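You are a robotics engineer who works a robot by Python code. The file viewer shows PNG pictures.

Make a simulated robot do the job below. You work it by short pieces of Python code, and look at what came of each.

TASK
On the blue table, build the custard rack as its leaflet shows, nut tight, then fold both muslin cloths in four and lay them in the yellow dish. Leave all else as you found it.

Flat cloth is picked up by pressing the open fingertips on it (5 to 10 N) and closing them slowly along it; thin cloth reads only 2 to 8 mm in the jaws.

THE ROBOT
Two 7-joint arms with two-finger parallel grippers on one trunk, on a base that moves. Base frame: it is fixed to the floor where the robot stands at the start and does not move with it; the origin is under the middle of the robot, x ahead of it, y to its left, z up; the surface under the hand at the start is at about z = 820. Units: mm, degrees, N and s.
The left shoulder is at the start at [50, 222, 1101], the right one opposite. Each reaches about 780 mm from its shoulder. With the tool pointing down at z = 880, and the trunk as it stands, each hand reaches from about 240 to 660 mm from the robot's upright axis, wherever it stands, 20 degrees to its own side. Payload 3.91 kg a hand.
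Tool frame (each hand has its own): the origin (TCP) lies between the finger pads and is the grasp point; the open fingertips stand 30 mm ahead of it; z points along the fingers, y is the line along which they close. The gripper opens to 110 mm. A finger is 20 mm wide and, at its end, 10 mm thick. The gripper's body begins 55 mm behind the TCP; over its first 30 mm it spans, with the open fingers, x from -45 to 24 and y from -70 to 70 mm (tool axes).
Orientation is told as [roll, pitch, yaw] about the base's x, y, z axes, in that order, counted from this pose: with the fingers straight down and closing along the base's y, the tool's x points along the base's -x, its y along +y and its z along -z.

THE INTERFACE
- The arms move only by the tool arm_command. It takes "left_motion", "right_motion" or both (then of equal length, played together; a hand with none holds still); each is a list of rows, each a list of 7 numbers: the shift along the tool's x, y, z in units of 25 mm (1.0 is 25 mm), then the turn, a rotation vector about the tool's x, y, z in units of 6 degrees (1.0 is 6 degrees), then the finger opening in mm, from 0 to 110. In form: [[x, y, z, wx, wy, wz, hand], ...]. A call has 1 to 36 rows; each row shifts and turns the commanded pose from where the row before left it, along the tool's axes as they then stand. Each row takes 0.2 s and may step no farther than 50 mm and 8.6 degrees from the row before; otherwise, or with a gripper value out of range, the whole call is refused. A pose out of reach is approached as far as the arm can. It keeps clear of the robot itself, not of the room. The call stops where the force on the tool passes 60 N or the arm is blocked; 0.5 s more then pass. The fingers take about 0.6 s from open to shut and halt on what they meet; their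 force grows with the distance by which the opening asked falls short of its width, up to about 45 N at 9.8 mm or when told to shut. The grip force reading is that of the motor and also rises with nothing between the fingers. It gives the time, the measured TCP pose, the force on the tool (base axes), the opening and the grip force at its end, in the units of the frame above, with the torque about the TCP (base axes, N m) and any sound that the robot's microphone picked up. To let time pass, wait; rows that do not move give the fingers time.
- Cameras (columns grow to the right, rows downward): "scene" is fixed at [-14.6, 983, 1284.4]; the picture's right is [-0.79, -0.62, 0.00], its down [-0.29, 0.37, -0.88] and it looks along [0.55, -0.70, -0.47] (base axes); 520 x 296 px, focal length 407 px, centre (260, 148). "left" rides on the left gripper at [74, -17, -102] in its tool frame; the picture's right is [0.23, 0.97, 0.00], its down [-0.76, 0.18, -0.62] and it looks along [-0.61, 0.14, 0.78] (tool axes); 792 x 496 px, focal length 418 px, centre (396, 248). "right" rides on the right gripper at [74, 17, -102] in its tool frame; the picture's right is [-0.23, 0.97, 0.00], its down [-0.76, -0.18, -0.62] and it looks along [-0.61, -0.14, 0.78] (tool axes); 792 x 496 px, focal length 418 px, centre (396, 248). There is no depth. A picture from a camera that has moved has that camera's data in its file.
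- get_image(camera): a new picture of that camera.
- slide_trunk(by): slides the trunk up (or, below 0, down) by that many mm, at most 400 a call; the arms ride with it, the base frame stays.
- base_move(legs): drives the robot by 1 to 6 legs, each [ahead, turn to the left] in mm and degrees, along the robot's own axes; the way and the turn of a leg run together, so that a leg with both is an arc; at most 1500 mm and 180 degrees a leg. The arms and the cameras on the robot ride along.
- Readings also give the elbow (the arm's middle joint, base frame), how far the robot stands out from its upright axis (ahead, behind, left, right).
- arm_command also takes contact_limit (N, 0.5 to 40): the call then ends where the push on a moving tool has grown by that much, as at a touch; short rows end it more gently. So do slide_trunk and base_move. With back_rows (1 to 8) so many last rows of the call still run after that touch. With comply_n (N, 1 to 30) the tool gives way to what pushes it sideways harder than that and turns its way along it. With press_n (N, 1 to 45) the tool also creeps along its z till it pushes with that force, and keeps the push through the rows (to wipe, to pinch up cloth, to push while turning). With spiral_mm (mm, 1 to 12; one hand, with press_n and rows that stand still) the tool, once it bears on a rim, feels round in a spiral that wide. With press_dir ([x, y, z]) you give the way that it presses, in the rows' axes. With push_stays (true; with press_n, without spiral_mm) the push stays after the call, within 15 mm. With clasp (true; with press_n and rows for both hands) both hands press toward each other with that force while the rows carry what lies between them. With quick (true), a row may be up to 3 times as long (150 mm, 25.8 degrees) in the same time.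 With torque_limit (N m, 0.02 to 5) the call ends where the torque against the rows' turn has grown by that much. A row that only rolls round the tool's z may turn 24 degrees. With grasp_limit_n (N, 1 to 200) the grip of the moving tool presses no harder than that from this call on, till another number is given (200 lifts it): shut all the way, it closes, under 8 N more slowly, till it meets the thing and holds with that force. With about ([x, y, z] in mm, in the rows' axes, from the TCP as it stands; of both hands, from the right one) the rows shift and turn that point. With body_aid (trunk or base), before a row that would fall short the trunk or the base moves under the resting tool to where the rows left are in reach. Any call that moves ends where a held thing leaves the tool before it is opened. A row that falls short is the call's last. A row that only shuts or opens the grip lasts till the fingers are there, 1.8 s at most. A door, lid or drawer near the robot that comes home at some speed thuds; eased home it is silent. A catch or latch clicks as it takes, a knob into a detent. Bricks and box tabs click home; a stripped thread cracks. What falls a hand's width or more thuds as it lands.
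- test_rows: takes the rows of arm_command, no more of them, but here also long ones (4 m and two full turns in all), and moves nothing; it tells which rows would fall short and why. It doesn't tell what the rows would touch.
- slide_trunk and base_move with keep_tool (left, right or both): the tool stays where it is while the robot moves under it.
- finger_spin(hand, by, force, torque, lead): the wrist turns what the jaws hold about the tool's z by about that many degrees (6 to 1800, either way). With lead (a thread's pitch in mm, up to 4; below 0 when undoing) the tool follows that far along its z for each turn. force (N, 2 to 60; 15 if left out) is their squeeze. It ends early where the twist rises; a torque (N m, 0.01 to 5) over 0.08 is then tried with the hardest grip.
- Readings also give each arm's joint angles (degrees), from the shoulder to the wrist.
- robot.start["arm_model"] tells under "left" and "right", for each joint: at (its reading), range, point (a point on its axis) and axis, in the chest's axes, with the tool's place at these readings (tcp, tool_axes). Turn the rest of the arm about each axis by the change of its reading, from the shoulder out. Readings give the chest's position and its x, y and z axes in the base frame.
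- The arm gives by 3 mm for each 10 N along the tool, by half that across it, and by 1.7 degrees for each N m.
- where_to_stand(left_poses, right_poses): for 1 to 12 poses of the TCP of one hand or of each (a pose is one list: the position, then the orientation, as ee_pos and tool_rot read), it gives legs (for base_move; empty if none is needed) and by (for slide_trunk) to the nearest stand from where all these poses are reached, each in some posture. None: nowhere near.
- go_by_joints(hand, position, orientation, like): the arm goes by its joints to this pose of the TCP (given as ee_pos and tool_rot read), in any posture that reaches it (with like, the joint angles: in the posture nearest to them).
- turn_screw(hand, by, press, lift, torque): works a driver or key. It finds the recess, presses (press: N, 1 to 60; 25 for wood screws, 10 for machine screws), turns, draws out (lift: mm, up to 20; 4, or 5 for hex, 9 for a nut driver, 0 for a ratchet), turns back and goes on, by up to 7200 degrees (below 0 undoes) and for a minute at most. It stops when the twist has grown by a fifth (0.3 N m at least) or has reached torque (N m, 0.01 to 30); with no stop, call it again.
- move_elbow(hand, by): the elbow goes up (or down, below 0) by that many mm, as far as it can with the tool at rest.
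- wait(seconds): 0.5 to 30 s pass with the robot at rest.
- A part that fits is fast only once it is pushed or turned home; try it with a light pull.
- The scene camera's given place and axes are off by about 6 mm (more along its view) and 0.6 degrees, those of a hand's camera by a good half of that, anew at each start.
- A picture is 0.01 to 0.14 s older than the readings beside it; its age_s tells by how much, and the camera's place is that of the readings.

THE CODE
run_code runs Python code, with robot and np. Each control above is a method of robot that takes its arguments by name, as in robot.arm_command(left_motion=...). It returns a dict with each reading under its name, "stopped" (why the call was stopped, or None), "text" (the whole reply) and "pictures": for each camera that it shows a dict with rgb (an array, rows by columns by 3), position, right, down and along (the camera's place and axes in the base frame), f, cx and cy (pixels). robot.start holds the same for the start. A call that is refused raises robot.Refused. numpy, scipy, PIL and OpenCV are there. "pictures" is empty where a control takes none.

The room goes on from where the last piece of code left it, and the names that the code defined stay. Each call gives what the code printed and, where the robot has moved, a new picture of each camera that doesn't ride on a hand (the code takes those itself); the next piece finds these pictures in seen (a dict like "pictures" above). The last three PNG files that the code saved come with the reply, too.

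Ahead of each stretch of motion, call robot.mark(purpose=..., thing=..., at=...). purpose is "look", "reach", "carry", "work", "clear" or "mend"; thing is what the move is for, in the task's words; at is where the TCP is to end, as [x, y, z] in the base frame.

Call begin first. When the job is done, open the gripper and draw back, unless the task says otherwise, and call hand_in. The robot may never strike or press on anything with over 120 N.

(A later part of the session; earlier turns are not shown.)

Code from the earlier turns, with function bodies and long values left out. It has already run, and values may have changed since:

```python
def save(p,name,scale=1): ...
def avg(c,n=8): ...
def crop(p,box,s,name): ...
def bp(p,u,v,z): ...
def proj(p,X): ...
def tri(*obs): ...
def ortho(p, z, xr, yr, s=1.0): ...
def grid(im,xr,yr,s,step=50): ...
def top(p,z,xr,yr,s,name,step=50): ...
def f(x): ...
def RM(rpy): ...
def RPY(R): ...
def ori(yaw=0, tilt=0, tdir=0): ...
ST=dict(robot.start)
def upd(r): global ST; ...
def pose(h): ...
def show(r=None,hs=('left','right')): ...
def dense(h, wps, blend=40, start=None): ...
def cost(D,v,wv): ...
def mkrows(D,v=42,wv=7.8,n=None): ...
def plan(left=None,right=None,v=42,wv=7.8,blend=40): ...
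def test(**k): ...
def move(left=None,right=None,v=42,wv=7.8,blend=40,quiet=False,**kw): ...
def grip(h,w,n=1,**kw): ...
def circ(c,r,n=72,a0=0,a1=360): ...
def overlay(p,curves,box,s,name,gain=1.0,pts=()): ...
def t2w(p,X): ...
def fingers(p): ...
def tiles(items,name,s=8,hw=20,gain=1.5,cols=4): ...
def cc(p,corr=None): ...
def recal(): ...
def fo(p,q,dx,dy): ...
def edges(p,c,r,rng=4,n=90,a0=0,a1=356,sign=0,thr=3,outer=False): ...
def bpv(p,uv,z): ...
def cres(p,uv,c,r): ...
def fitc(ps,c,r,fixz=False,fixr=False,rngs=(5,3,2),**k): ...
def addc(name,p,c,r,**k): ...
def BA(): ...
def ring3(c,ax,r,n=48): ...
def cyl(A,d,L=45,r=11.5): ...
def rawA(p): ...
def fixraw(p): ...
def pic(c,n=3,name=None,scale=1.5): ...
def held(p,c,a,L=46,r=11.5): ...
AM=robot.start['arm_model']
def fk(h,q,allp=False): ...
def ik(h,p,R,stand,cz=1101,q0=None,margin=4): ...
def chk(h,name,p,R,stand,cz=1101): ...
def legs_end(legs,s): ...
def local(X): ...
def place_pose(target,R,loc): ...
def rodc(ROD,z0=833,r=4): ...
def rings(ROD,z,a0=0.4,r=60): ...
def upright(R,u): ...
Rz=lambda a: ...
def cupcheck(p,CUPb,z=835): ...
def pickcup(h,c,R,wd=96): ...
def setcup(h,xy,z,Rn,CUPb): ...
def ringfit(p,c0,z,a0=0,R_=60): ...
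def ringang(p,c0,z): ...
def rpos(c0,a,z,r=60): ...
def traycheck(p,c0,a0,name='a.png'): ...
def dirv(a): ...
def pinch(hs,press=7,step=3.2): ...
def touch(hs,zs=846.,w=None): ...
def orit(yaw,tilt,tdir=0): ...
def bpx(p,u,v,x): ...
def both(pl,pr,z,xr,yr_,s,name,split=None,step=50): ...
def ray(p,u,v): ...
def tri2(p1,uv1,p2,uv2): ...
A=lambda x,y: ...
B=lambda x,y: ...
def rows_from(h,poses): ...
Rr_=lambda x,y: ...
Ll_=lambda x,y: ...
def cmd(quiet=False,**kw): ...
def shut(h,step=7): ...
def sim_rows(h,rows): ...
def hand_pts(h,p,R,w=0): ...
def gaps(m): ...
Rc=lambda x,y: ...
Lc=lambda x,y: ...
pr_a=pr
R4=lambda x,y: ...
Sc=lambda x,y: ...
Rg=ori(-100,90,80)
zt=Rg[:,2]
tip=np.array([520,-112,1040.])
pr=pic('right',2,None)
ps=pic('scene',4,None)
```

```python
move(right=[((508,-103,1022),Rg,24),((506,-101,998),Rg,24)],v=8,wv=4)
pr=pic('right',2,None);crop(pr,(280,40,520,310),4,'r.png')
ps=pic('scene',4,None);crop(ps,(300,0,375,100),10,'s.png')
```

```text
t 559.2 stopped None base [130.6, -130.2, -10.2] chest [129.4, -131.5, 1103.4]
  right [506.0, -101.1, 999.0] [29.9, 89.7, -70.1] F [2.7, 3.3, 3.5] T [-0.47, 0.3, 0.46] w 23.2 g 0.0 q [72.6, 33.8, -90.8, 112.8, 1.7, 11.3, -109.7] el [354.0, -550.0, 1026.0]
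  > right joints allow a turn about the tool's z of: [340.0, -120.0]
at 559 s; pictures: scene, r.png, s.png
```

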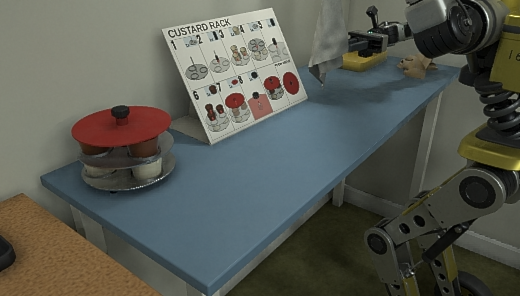

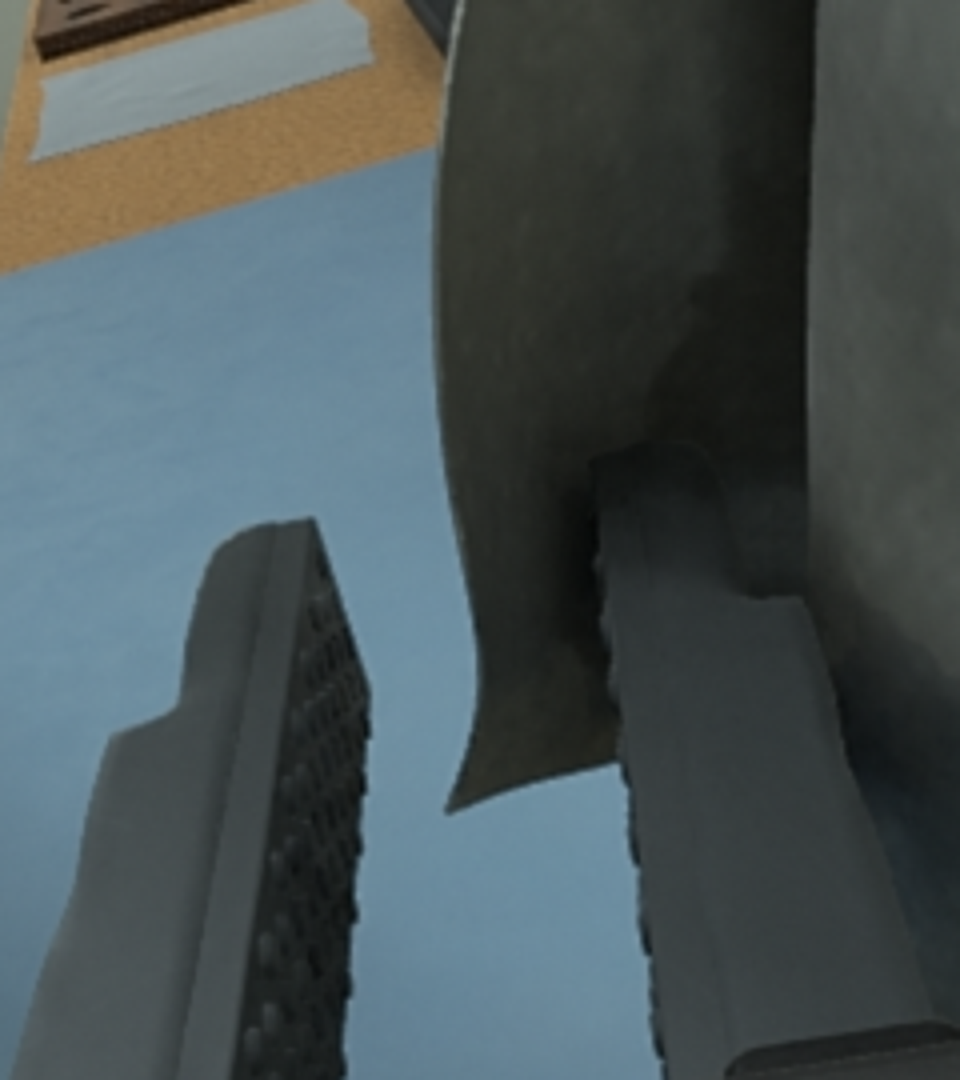

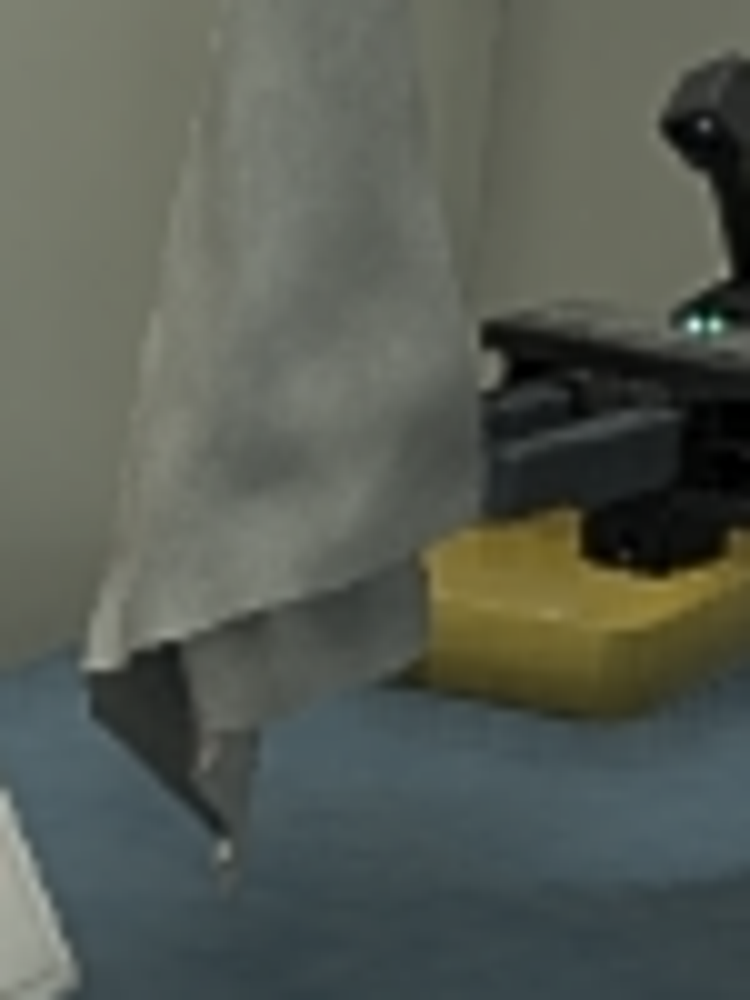

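```python
print(tri((pr,280+445/4,40+813/4),(ps,*Sc(482,530))))
move(right=[((517,-102,1000),ori(-106,90,74),24),((525,-106,1000),ori(-108,90,72),24)],v=7,wv=3)
upd(robot.wait(seconds=0.5))
pr=pic('right',2,None);crop(pr,(280,40,520,310),4,'r.png')
ps=pic('scene',4,None);crop(ps,(300,0,375,100),10,'s.png')
```

```text
(array([502.7, -80.2, 981.2]), [np.float64(0.2327674805165266), np.float64(0.23276748051654197)])
t 560.5 stopped None base [130.6, -130.2, -10.2] chest [129.4, -131.5, 1103.4]
  right [525.3, -106.6, 999.4] [164.6, 89.6, 56.7] F [1.1, 2.4, 1.8] T [-0.41, 0.33, 0.24] w 23.2 g 0.1 q [68.2, 34.0, -86.6, 114.1, 0.8, 3.1, -111.0] el [347.0, -550.0, 1009.0]
  > right joints allow a turn about the tool's z of: [350.0, -130.0]
at 561 s; pictures: scene, r.png, s.png
```

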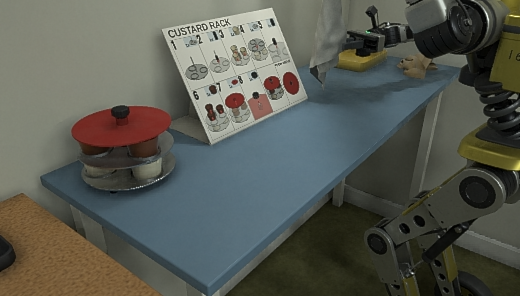

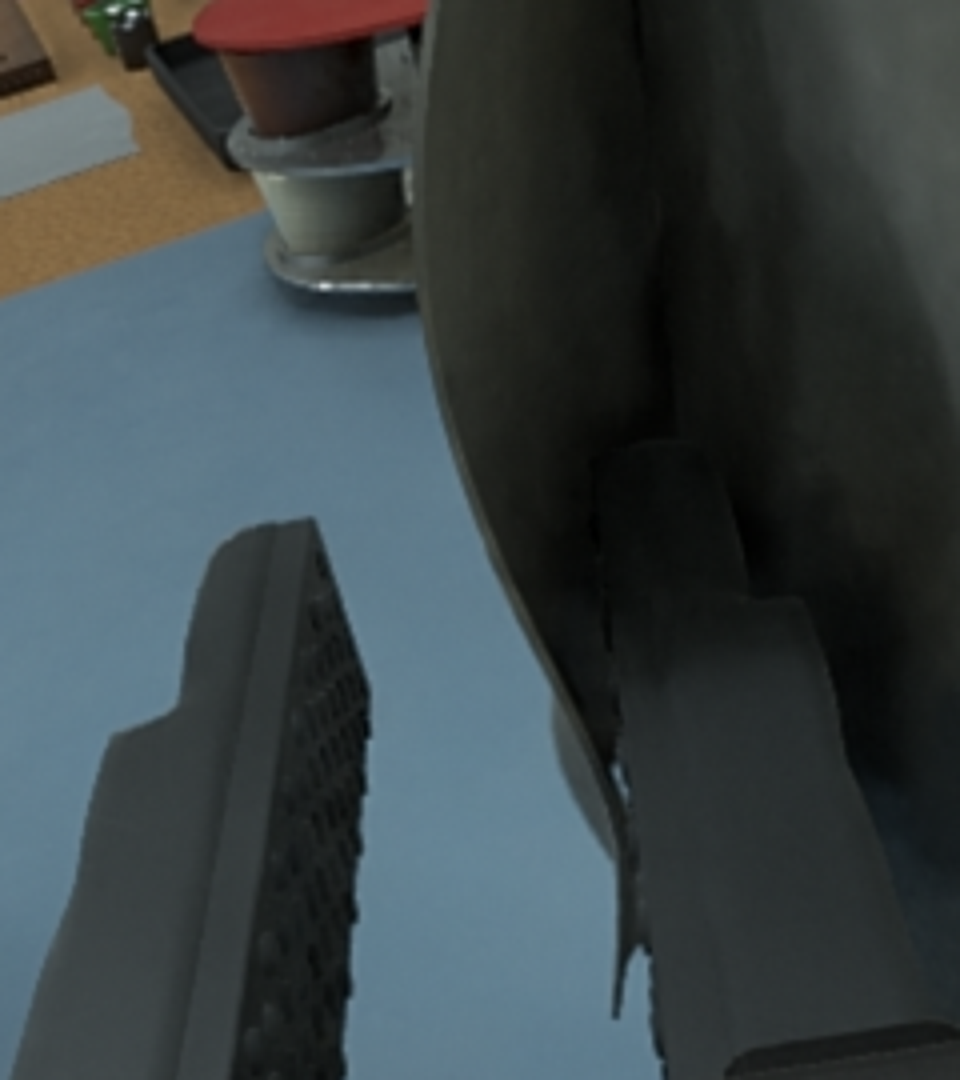

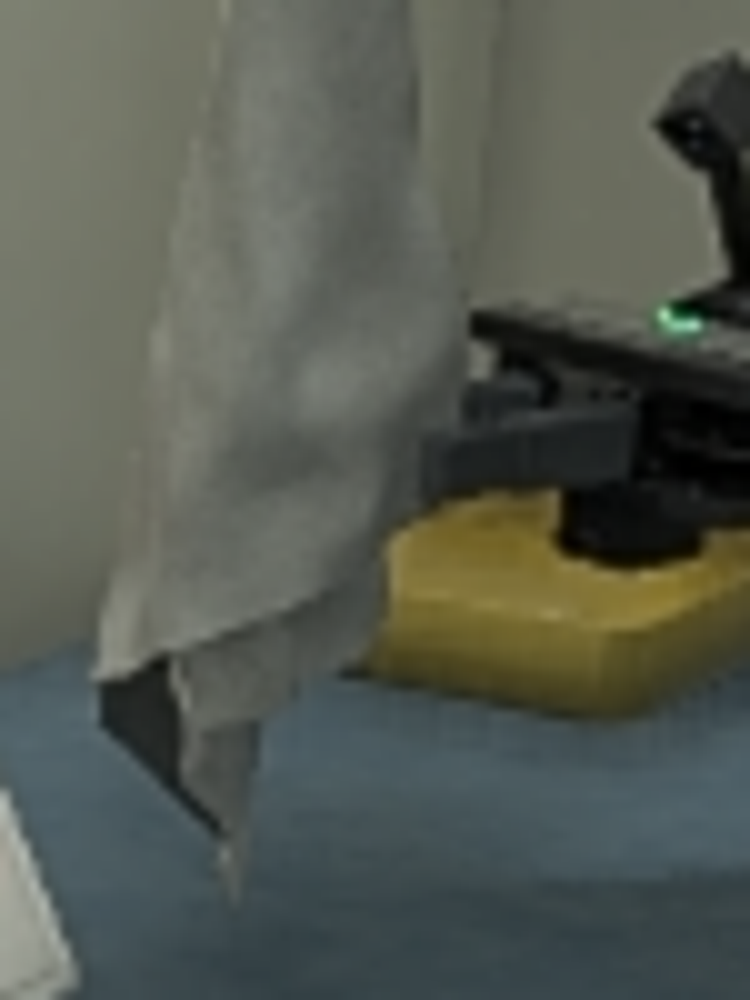

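```python
robot.mark(purpose='mend',thing='white muslin cloth',at=[575,-364,1160])
cmd(right_motion=[[0,0,0,0,0,0,0]])
L=[((570,-105,1240),ori(175),0),((575,-102,1190),ori(112),0),((575,-102,1160),ori(90),0)]
Rr=[((515,-200,1060),ori(-98,70,82),0),((560,-325,1130),ori(-92,28,88),0),((575,-362,1160),ori(-90),0)]
m=plan(L,Rr,22,6.5)
a=sim_rows('left',m['left_motion']);b=sim_rows('right',m['right_motion'])
d=np.round([np.linalg.norm(x[0]+30*x[1][:,2]-y[0]-30*y[1][:,2]) for x,y in zip(a,b)]);print(d);g=gaps(m);print(g)
t=robot.test_rows(**m);print(t['text'][:200])
if 'every row' in t['text'] and ST['right_width']>1 and g.min()>40:
    move(left=L,right=Rr,v=22,wv=6.5)
    upd(robot.wait(seconds=1))
    print(ST['left_contact_force'],ST['right_contact_force'])
    pl=pic('left',2,'l.png',1);pr=pic('right',2,'r.png',1)
    ps=pic('scene',4,None);crop(ps,(280,0,440,130),6,'s.png')
```

```text
t 562.0 stopped None base [130.6, -130.2, -10.2] chest [129.4, -131.5, 1103.4]
  right [525.0, -106.3, 999.5] [159.8, 89.6, 52.0] F [1.1, 2.5, 1.7] T [-0.4, 0.32, 0.24] w 1.9 g 45.2 q [68.2, 34.0, -86.6, 114.1, 0.8, 3.1, -111.0] el [347.0, -550.0, 1009.0]
  > right joints allow a turn about the tool's z of: [350.0, -130.0]
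[224. 216. 209. 202. 197. 192. 188. 185. 184. 184. 185. 186. 187. 190.
 194. 200. 207. 215. 222. 228. 233. 239. 245. 252. 257. 260.]
[155. 148. 143. 140. 138. 137. 138. 139. 133. 126. 122. 118. 111. 107.
 104. 103. 105. 111. 109.  98.  88.  80.  76.  71.  68.  68.]
every row is in reach
t 567.8 stopped None base [130.6, -130.2, -10.2] chest [129.4, -131.6, 1103.3]
  left [575.0, -102.3, 1159.6] [0.2, -0.3, 90.0] F [-1.0, -1.9, -0.9] T [0.06, -0.04, 0.22] w 1.9 g 44.4 q [129.5, 25.4, -100.2, 81.4, -55.8, 102.8, -23.0] el [451.0, 147.0, 1277.0]
  right [575.1, -361.7, 1161.0] [-0.2, 0.1, -90.4] F [-0.6, 3.4, 0.4] T [-0.3, 0.14, 0.08] w 1.9 g 45.1 q [139.0, 20.0, -125.0, 70.0, -43.3, 95.2, -62.5] el [315.0, -480.0, 1311.0]
  > left joints allow a turn about the tool's z of: [150.0, -220.0]
  > right joints allow a turn about the tool's z of: [240.0, -120.0]
[-1.1, -1.5, -1.2] [-0.6, 3.3, 0.4]
at 570 s; pictures: scene, l.png, r.png, s.png
```

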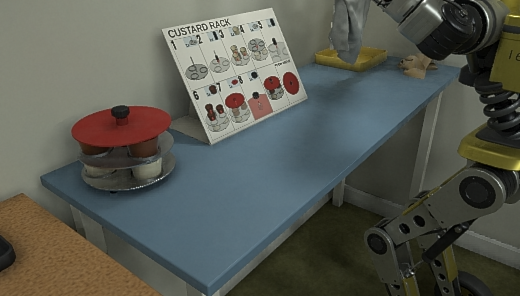

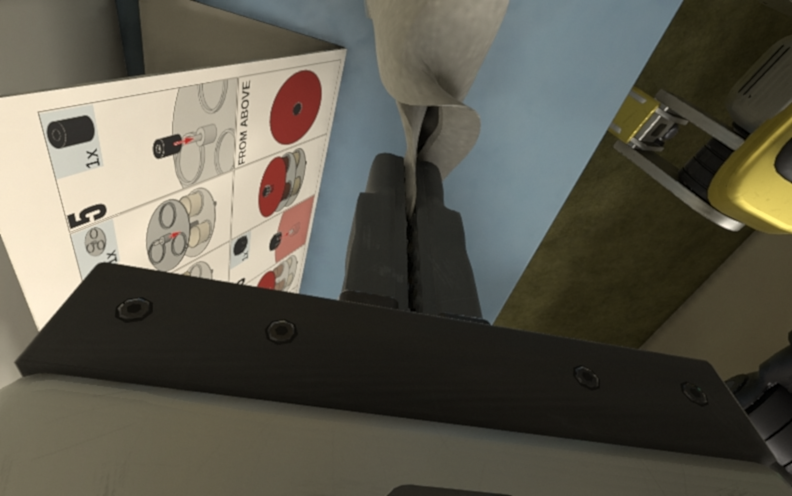

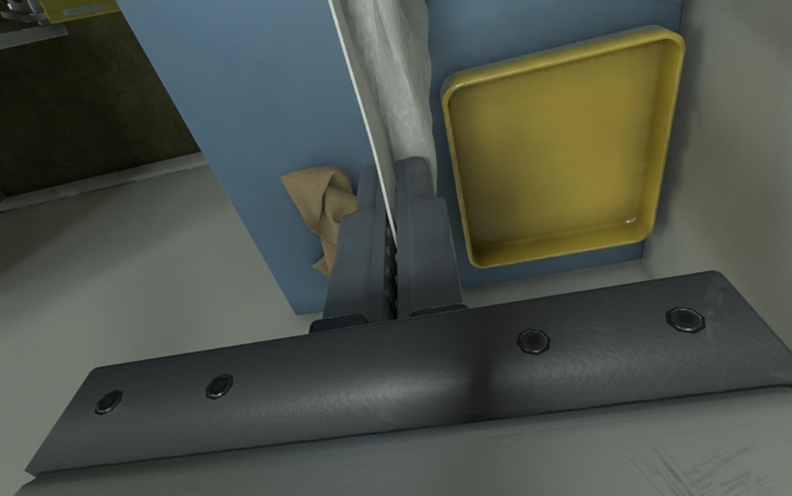

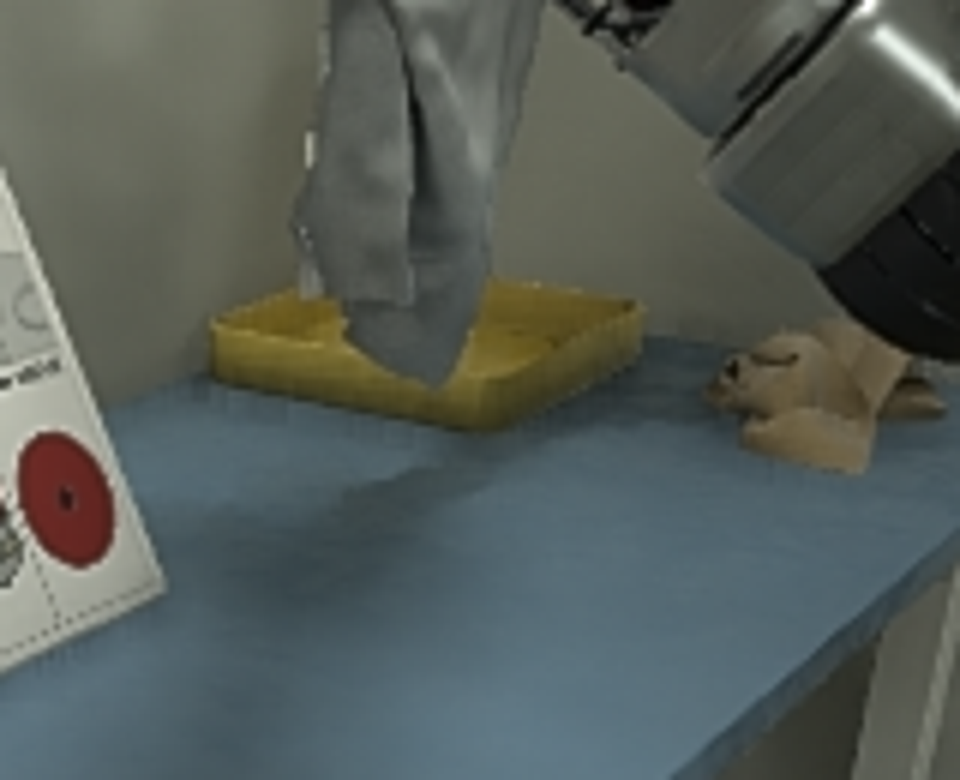

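```python
pl=pic('left',6,None);crop(pl,(340,0,530,240),5,'l.png')
pr=pic('right',6,None);crop(pr,(300,0,490,260),4,'r.png')
ps=pic('scene',8,None);crop(ps,(315,0,390,75),12,'s.png')
for P in [(575,-102,1130),(575,-92,850),(575,-372,850),(575,-372,1000),(575,-92,1000)]:
    print(P,(proj(ps,np.array(P,float))[0]-[315,0])*12)
```

```text
(575, -102, 1130) [224.2 -61.4]
(575, -92, 850) [ 118.1 1083.1]
(575, -372, 850) [590.6 830.7]
(575, -372, 1000) [651.5 319.1]
(575, -92, 1000) [161.4 503.3]
at 570 s; pictures: l.png, r.png, s.png
```

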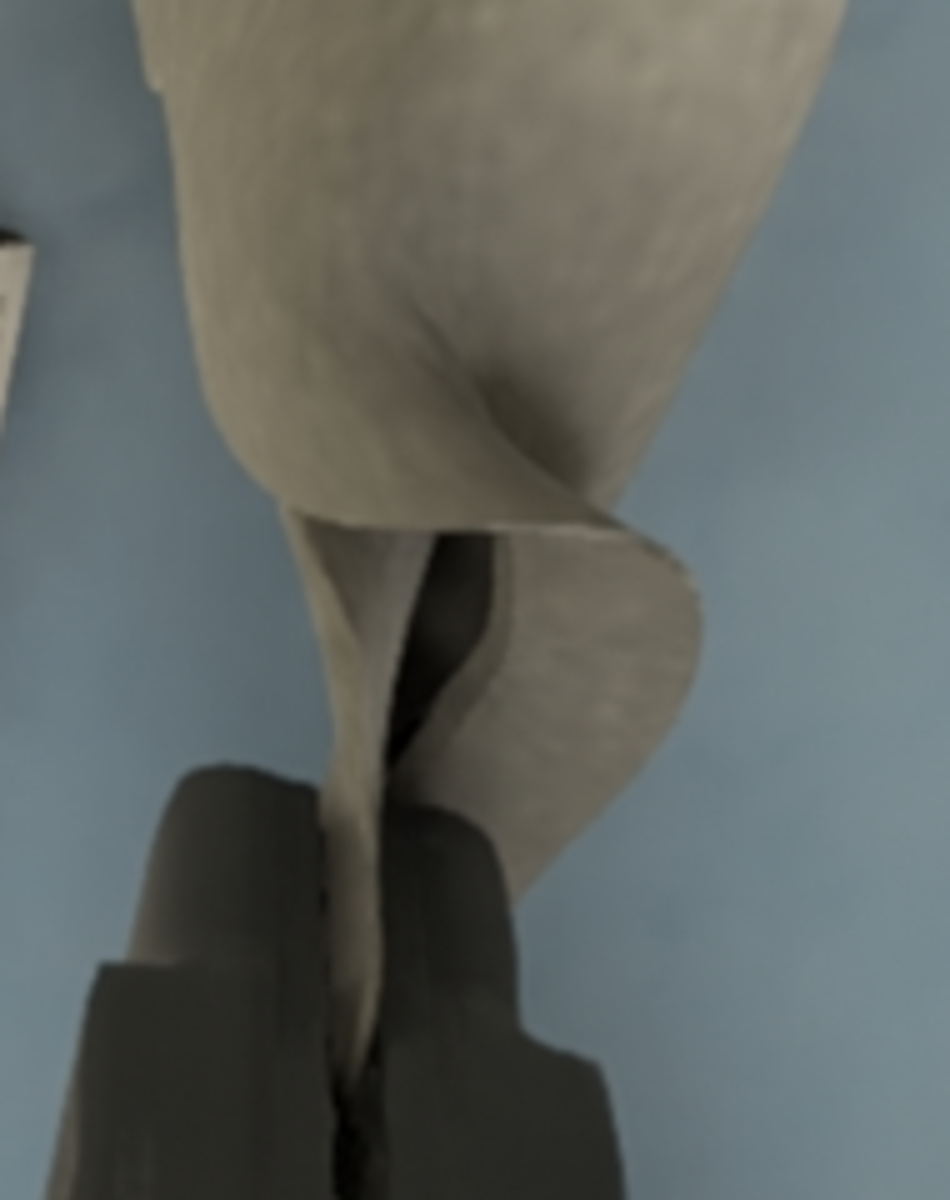

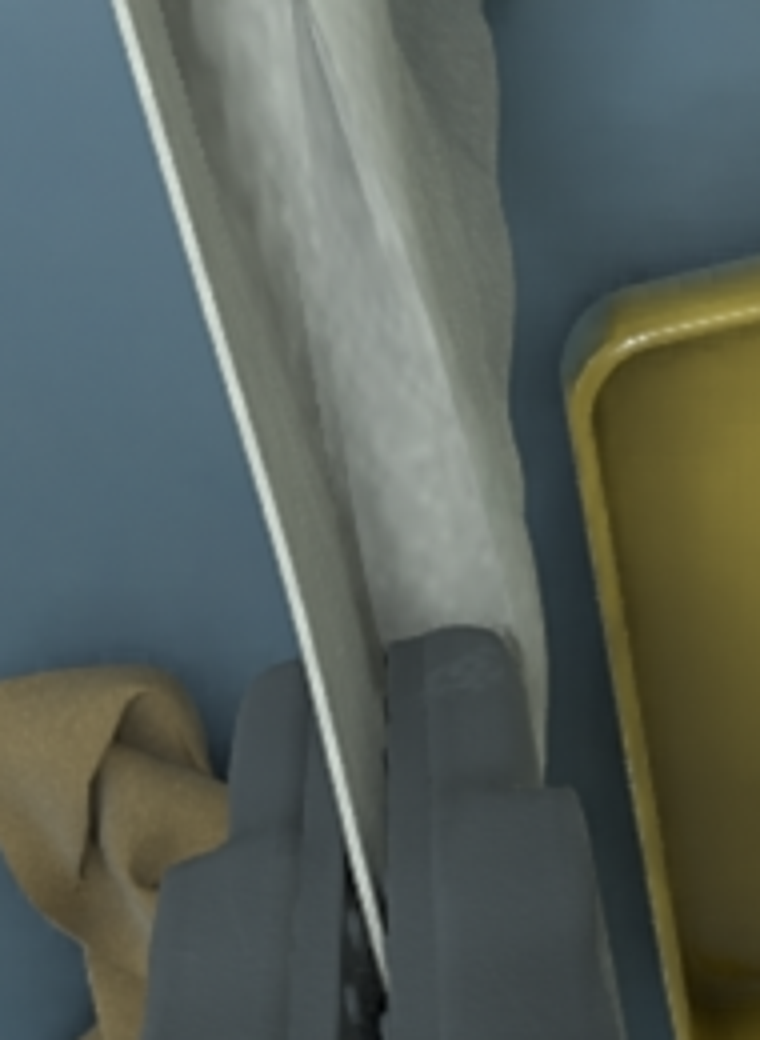

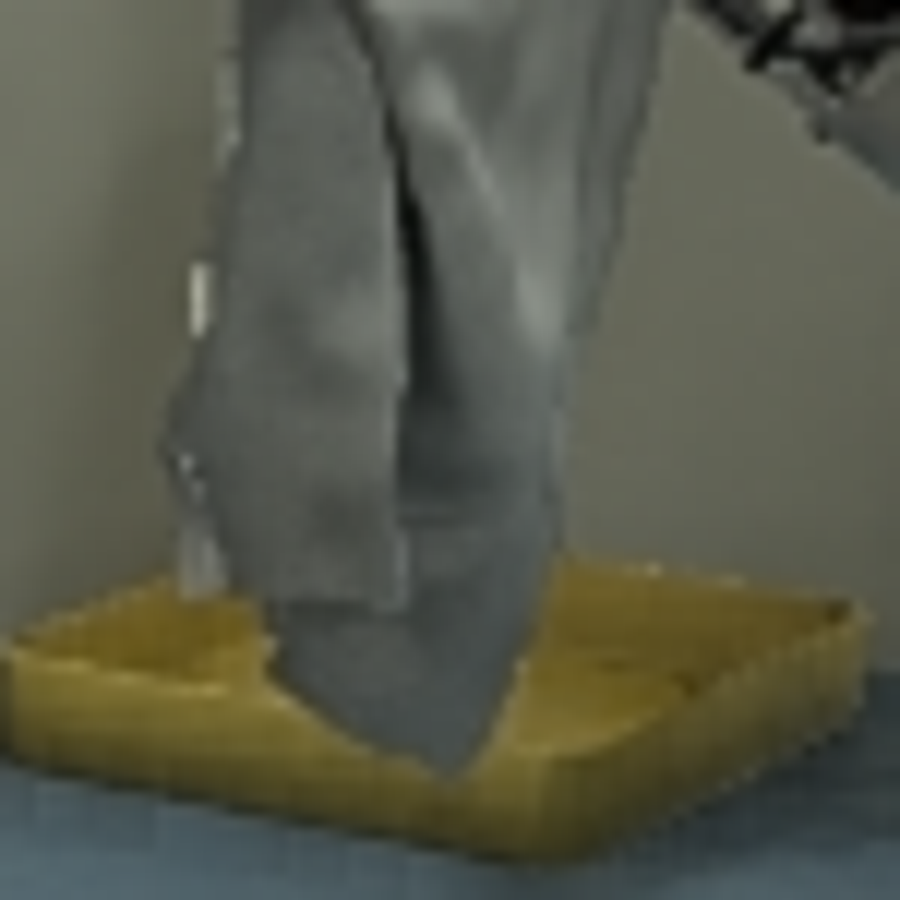

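```python
for yw,tl in [(-55,0),(-62,0),(-70,0),(-50,25),(-60,25),(-40,35)]:
    Rn=ori(yw,tl,-90)
    t=test(left=[((575,-104,1160),ori(15),0),(np.array([575,-100,1130])-30*Rn[:,2],Rn,0)]);print(yw,tl,t['text'][-150:].replace('\n',' | '))
```

```text
20 rows: every row is in reach
-55 0 every row is in reach
21 rows: every row is in reach
-62 0 every row is in reach
22 rows: left hand would fall short: row 22 (row 22: joint 6, 7 at its end (1 is at the shoulder); short by 2.0 mm and 3.0 degrees; another posture of the arm reaches the last pose; with body_aid the robot looks for a place from which the rows are in reach)
-70 0  2.0 mm and 3.0 degrees; another posture of the arm reaches the last pose; with body_aid the robot looks for a place from which the rows are in reach)
20 rows: every row is in reach
-50 25 every row is in reach
21 rows: every row is in reach
-60 25 every row is in reach
20 rows: every row is in reach
-40 35 every row is in reach
at 570 s; pictures: scene
```

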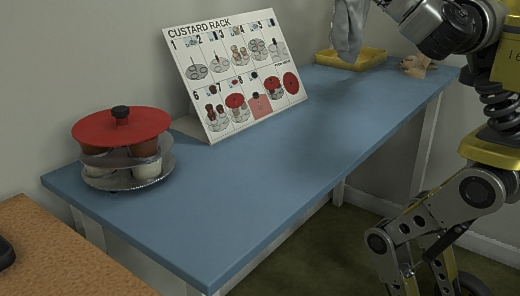

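```python
Rn=ori(-60,30,-90)
L=[((575,-106,1160),ori(15,8,-90),0),(np.array([575,-100,1130])-30*Rn[:,2],Rn,0)]
t=test(left=L);print(t['text'][-100:])
robot.mark(purpose='mend',thing='white muslin cloth',at=[575,-85,1156])
if 'every row' in t['text']:
    move(left=L,wv=7)
    upd(robot.wait(seconds=1.5))
    print(ST['left_contact_force'],ST['right_contact_force'])
    pl=pic('left',2,'l.png',1);pr=pic('right',2,'r.png',1)
    ps=pic('scene',6,None);crop(ps,(300,0,400,100),9,'s.png')
```

```text
21 rows: every row is in reach
every row is in reach
t 575.2 stopped None base [130.6, -130.2, -10.2] chest [129.3, -131.5, 1103.7]
  left [575.3, -92.4, 1157.0] [-17.0, -27.1, -55.3] F [1.6, -20.9, -1.6] T [-0.99, 0.01, 0.71] w 1.9 g 45.0 q [106.5, 44.6, -70.5, 96.1, -62.3, 89.1, -168.3] el [464.0, 232.0, 1174.0]
  > left joints allow a turn about the tool's z of: [0.0, -360.0]
[1.6, -21.0, -1.8] [-1.9, 23.7, -0.9]
at 577 s; pictures: scene, l.png, r.png, s.png
```

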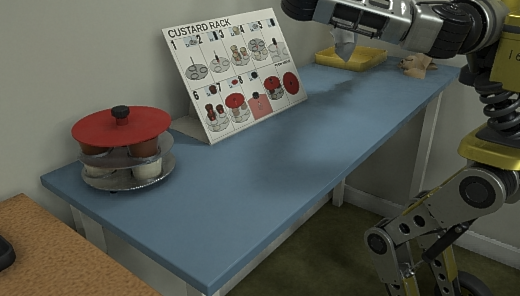

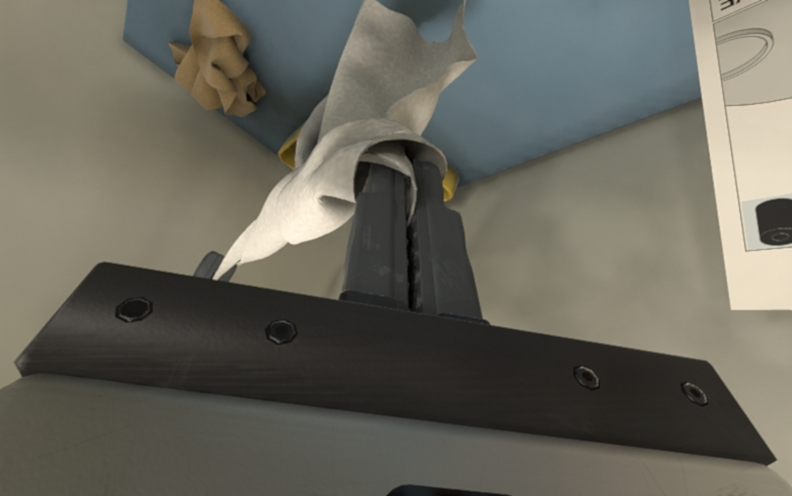

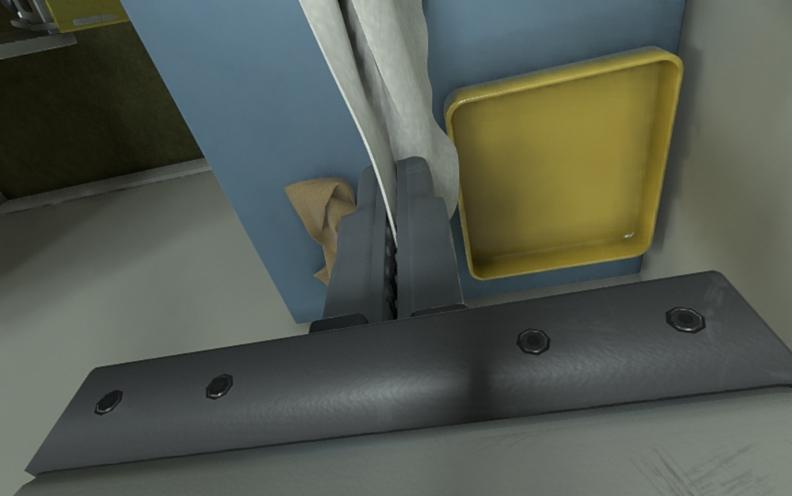

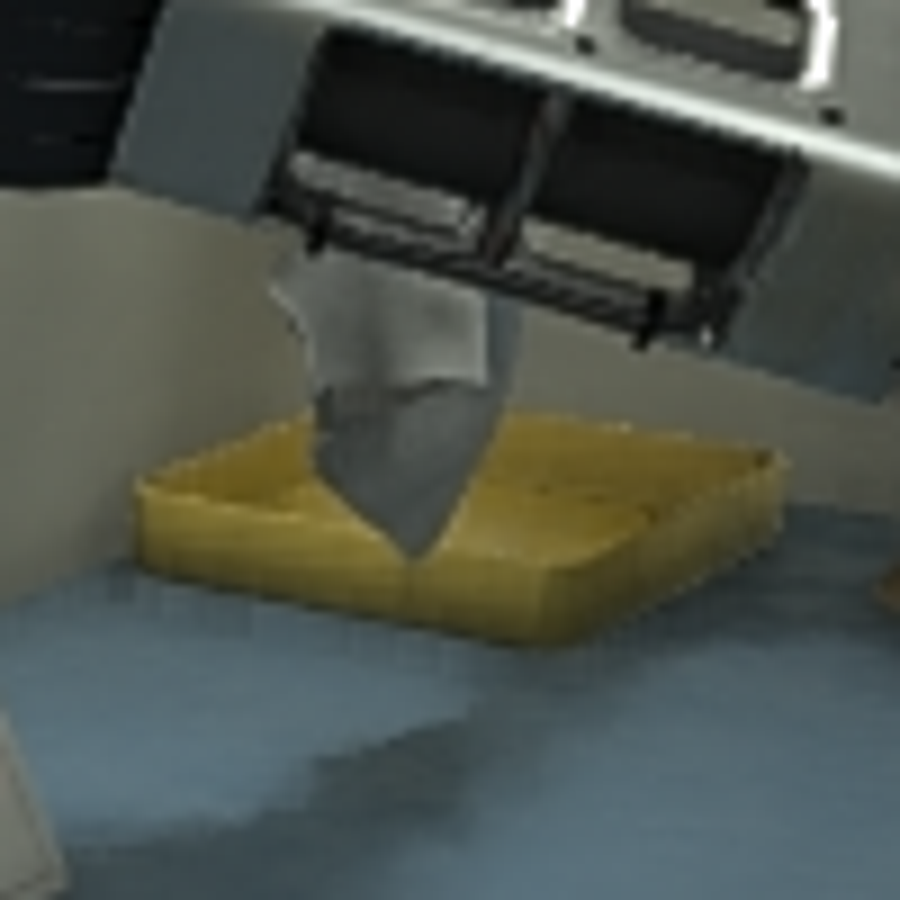

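```python
print(AM['left']['range'])
L=[((575,-112,1160),ori(15,8,-90),0),((575,-112,1160),ori(110),0),((575,-110,1160),ori(205),0),((575,-108,1160),ori(296),0)]
m=plan(L,None,42,8.2);print(len(m['left_motion']),gaps(m).min())
ok=False
for yw in (296,):
    t=robot.test_rows(left_motion=m['left_motion'][:36]);print(t['text'][-200:])
robot.mark(purpose='mend',thing='white muslin cloth',at=[575,-108,1160])
move(left=L,wv=8.2)
upd(robot.wait(seconds=1))
print(ST['left_contact_force'],ST['right_contact_force'])
pl=pic('left',2,'l.png',1);pr=pic('right',2,'r.png',1)
ps=pic('scene',6,None);crop(ps,(300,0,400,100),9,'s.png')
```

```text
[[-66.0, 170.0], [-23.0, 147.0], [-147.0, 147.0], [2.0, 144.0], [-164.0, 164.0], [-115.0, 115.0], [-172.0, 172.0]]
46 48.0
every row is in reach
t 586.6 stopped None base [130.6, -130.2, -10.2] chest [129.4, -131.5, 1103.6]
  left [572.0, -112.2, 1160.5] [0.0, -0.7, -66.6] F [-6.0, -28.3, 2.1] T [-0.94, -0.3, -0.75] w 1.9 g 44.8 q [149.5, 15.3, -132.1, 81.6, -31.9, 86.5, 166.0] el [387.0, 112.0, 1347.0]
  > left joints allow a turn about the tool's z of: [360.0, -10.0]
[-6.2, -28.2, 2.2] [1.5, 33.3, -0.9]
at 588 s; pictures: scene, l.png, r.png, s.png
```

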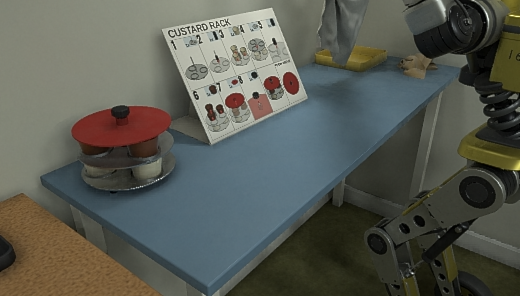

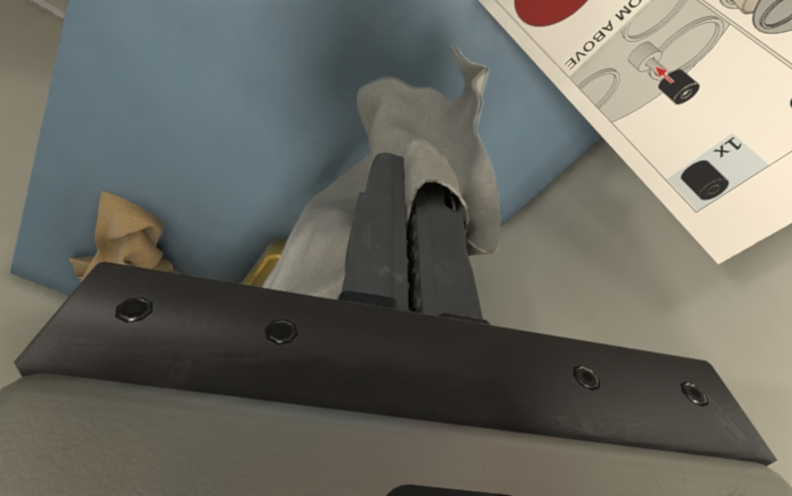

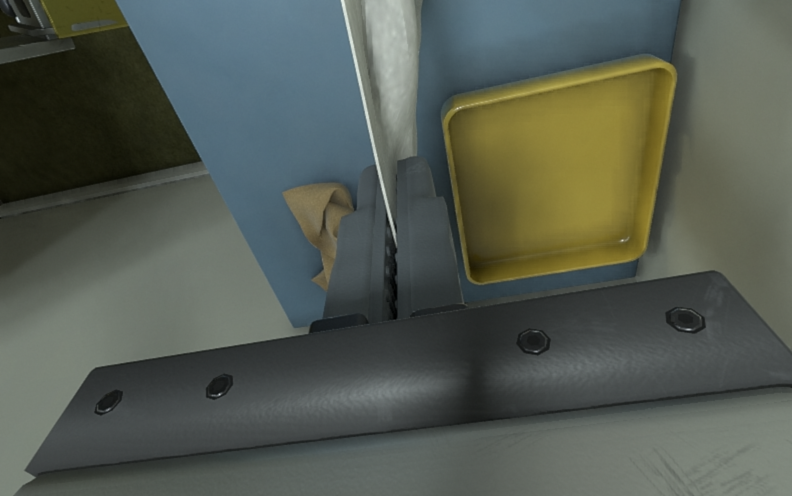

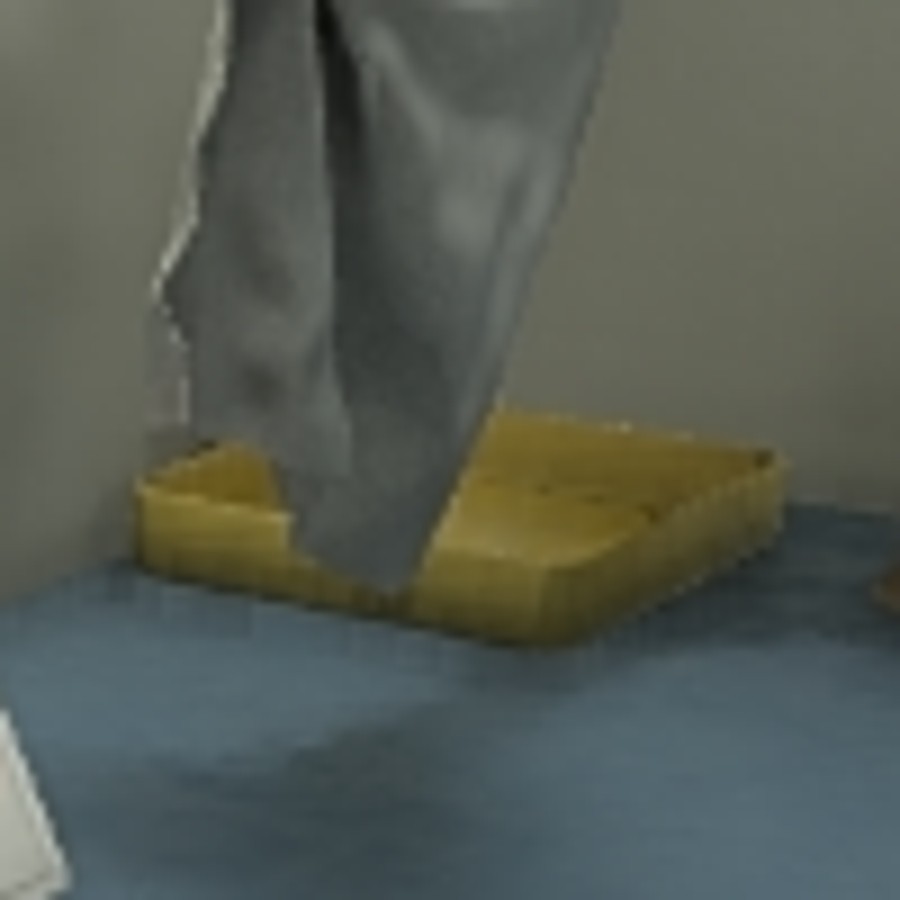

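```python
robot.mark(purpose='mend',thing='white muslin cloth',at=[535,-150,1040])
L=[((572,-140,1158),ori(235),0),((565,-140,1140),ori(150,15,-90),0),((545,-140,1090),ori(100,50,-85),0),((535,-180,1040),ori(95,85,-85),0)]
Rr=[((570,-355,1165),ori(-90),0),((560,-340,1200),ori(-90,5,-90),0),((548,-310,1235),ori(-90,12,-90),0),((540,-285,1250),ori(-90,20,-90),0)]
m=plan(L,Rr,24,8)
a=sim_rows('left',m['left_motion']);b=sim_rows('right',m['right_motion'])
d=np.round([np.linalg.norm(x[0]+30*x[1][:,2]-y[0]-30*y[1][:,2]) for x,y in zip(a,b)]);print(d);g=gaps(m);print(g)
t=robot.test_rows(**m);print(t['text'][:400])
```

```text
[235. 234. 232. 228. 223. 218. 215. 212. 210. 208. 206. 205. 203. 202.
 201. 200. 198. 197. 197. 197. 197. 197. 198. 199. 199. 199. 199. 199.
 199. 200. 202. 203.]
[ 90.  92.  88.  81.  71.  55.  41.  31.  30.  30.  25.  26.  33.  42.
  41.  42.  41.  39.  41.  54.  66.  65.  70.  77.  85.  90.  98. 113.
 129. 147. 161. 168.]
every row is in reach
at 588 s; pictures: scene
```

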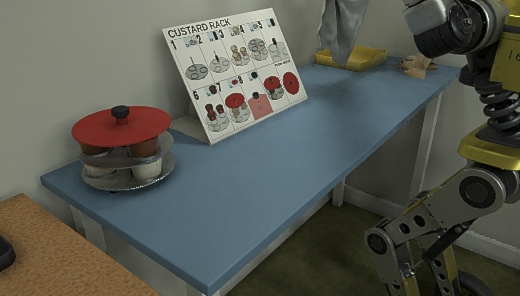

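```python
L=[((572,-128,1158),ori(235),0),((572,-120,1150),ori(140,10,-90),0),((550,-125,1080),ori(100,55,-85),0),((535,-180,1040),ori(95,85,-85),0)]
Rr=[((573,-360,1160),ori(-90),0),((570,-358,1170),ori(-90),0),((555,-330,1215),ori(-90,4,-90),0),((540,-285,1250),ori(-90,20,-90),0)]
def sync(L,Rr,ns):
    out={}
    for h,W in (('left',L),('right',Rr)):
        if not W: continue
        pos,rots,ws=dense(h,W,30)
        u=np.concatenate([np.linspace(i,i+1,n+1)[1:] for i,n in enumerate(ns)])
        idx=np.round(u*200).astype(int)
        out[h+'_motion']=rows_from(h,[(pos[i],rots[int(i)].as_matrix(),ws[i]) for i in idx])
    return out
def info(m):
    if len(m)==2:
        a=sim_rows('left',m['left_motion']);b=sim_rows('right',m['right_motion'])
        print('tips',np.round([np.linalg.norm(x[0]+30*x[1][:,2]-y[0]-30*y[1][:,2]) for x,y in zip(a,b)]).astype(int))
    g=gaps(m);print('gap',g.min(),'step',[(round(max(np.linalg.norm(r[:3]) for r in v)*25),round(max(np.linalg.norm(r[3:6]) for r in v)*6,1)) for v in m.values()])
    t=robot.test_rows(**m);print(t['text'][:400]);return 'every row' in t['text'],g.min()
m=sync(L,Rr,[8,12,9,6]);ok,g=info(m)
if ok and g>45:
    cmd(**m)
    pl=pic('left',2,'l.png',1)
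```

```text
tips [235 234 234 233 233 233 233 233 233 233 233 233 233 233 233 233 233 233
 232 232 229 226 222 220 218 217 216 214 212 210 206 203 201 201 203]
gap 58.0 step [(12, np.float64(8.1)), (10, np.float64(2.7))]
every row is in reach
t 595.9 stopped None base [130.6, -130.2, -10.2] chest [129.3, -131.6, 1103.7]
  left [539.3, -165.4, 1036.0] [0.8, 83.1, 97.7] F [-0.7, 2.0, -2.2] T [-0.15, -0.01, 0.5] w 1.9 g 45.4 q [71.1, 60.0, -78.0, 124.9, -53.7, 12.4, -46.8] el [419.0, 294.0, 1054.0]
  right [541.4, -295.4, 1247.6] [-0.4, -21.4, -91.0] F [-0.4, 1.9, -0.1] T [-0.2, -0.05, -0.08] w 1.9 g 44.6 q [147.2, 0.3, -124.3, 56.9, -46.1, 113.8, -60.3] el [309.0, -375.0, 1348.0]
  > left joints allow a turn about the tool's z of: [140.0, -340.0]
  > right joints allow a turn about the tool's z of: [240.0, -110.0]
at 596 s; pictures: scene, l.png
```

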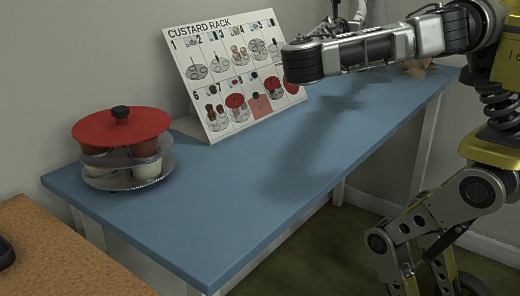

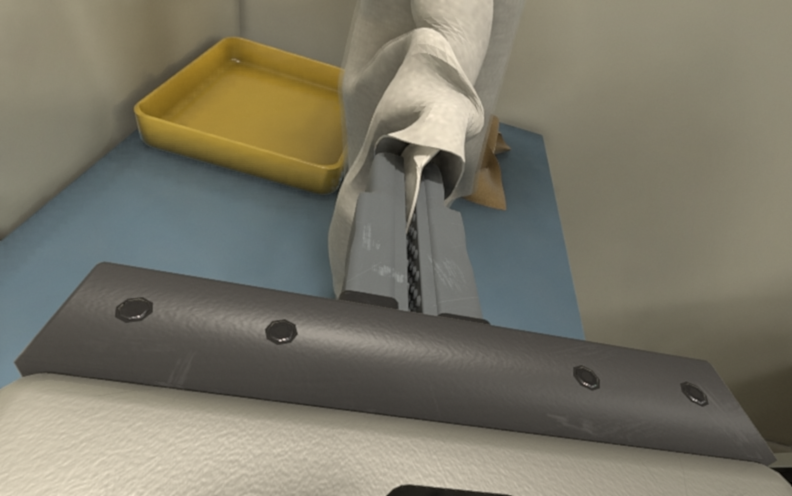

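```python
robot.mark(purpose='mend',thing='white muslin cloth',at=[530,-70,985])
cmd(left_motion=[[0,0,0,0,0,0,10],[0,0,-0.8,0,0,0,12],[0,0,-1,0,0,0,12]],quiet=True)
move(left=[((530,-70,990),ori(92,96,-88),40)],v=22)
upd(robot.wait(seconds=2))
pl=pic('left',2,None);crop(pl,(230,0,560,310),4,'l.png')
pr=pic('right',2,None);crop(pr,(230,0,560,260),3,'r.png')
```

```text
t 599.5 stopped None base [130.6, -130.2, -10.2] chest [129.5, -131.5, 1104.0]
  left [530.9, -70.8, 989.9] [-179.4, 83.9, -87.6] F [-2.2, 1.9, -2.7] T [-0.01, -0.02, 0.71] w 40.2 g 0.1 q [22.8, 66.7, -39.5, 117.8, -12.8, 38.1, -101.9] el [330.0, 330.0, 990.0]
  > left joints allow a turn about the tool's z of: [110.0, -310.0]
at 603 s; pictures: scene, l.png, r.png
```

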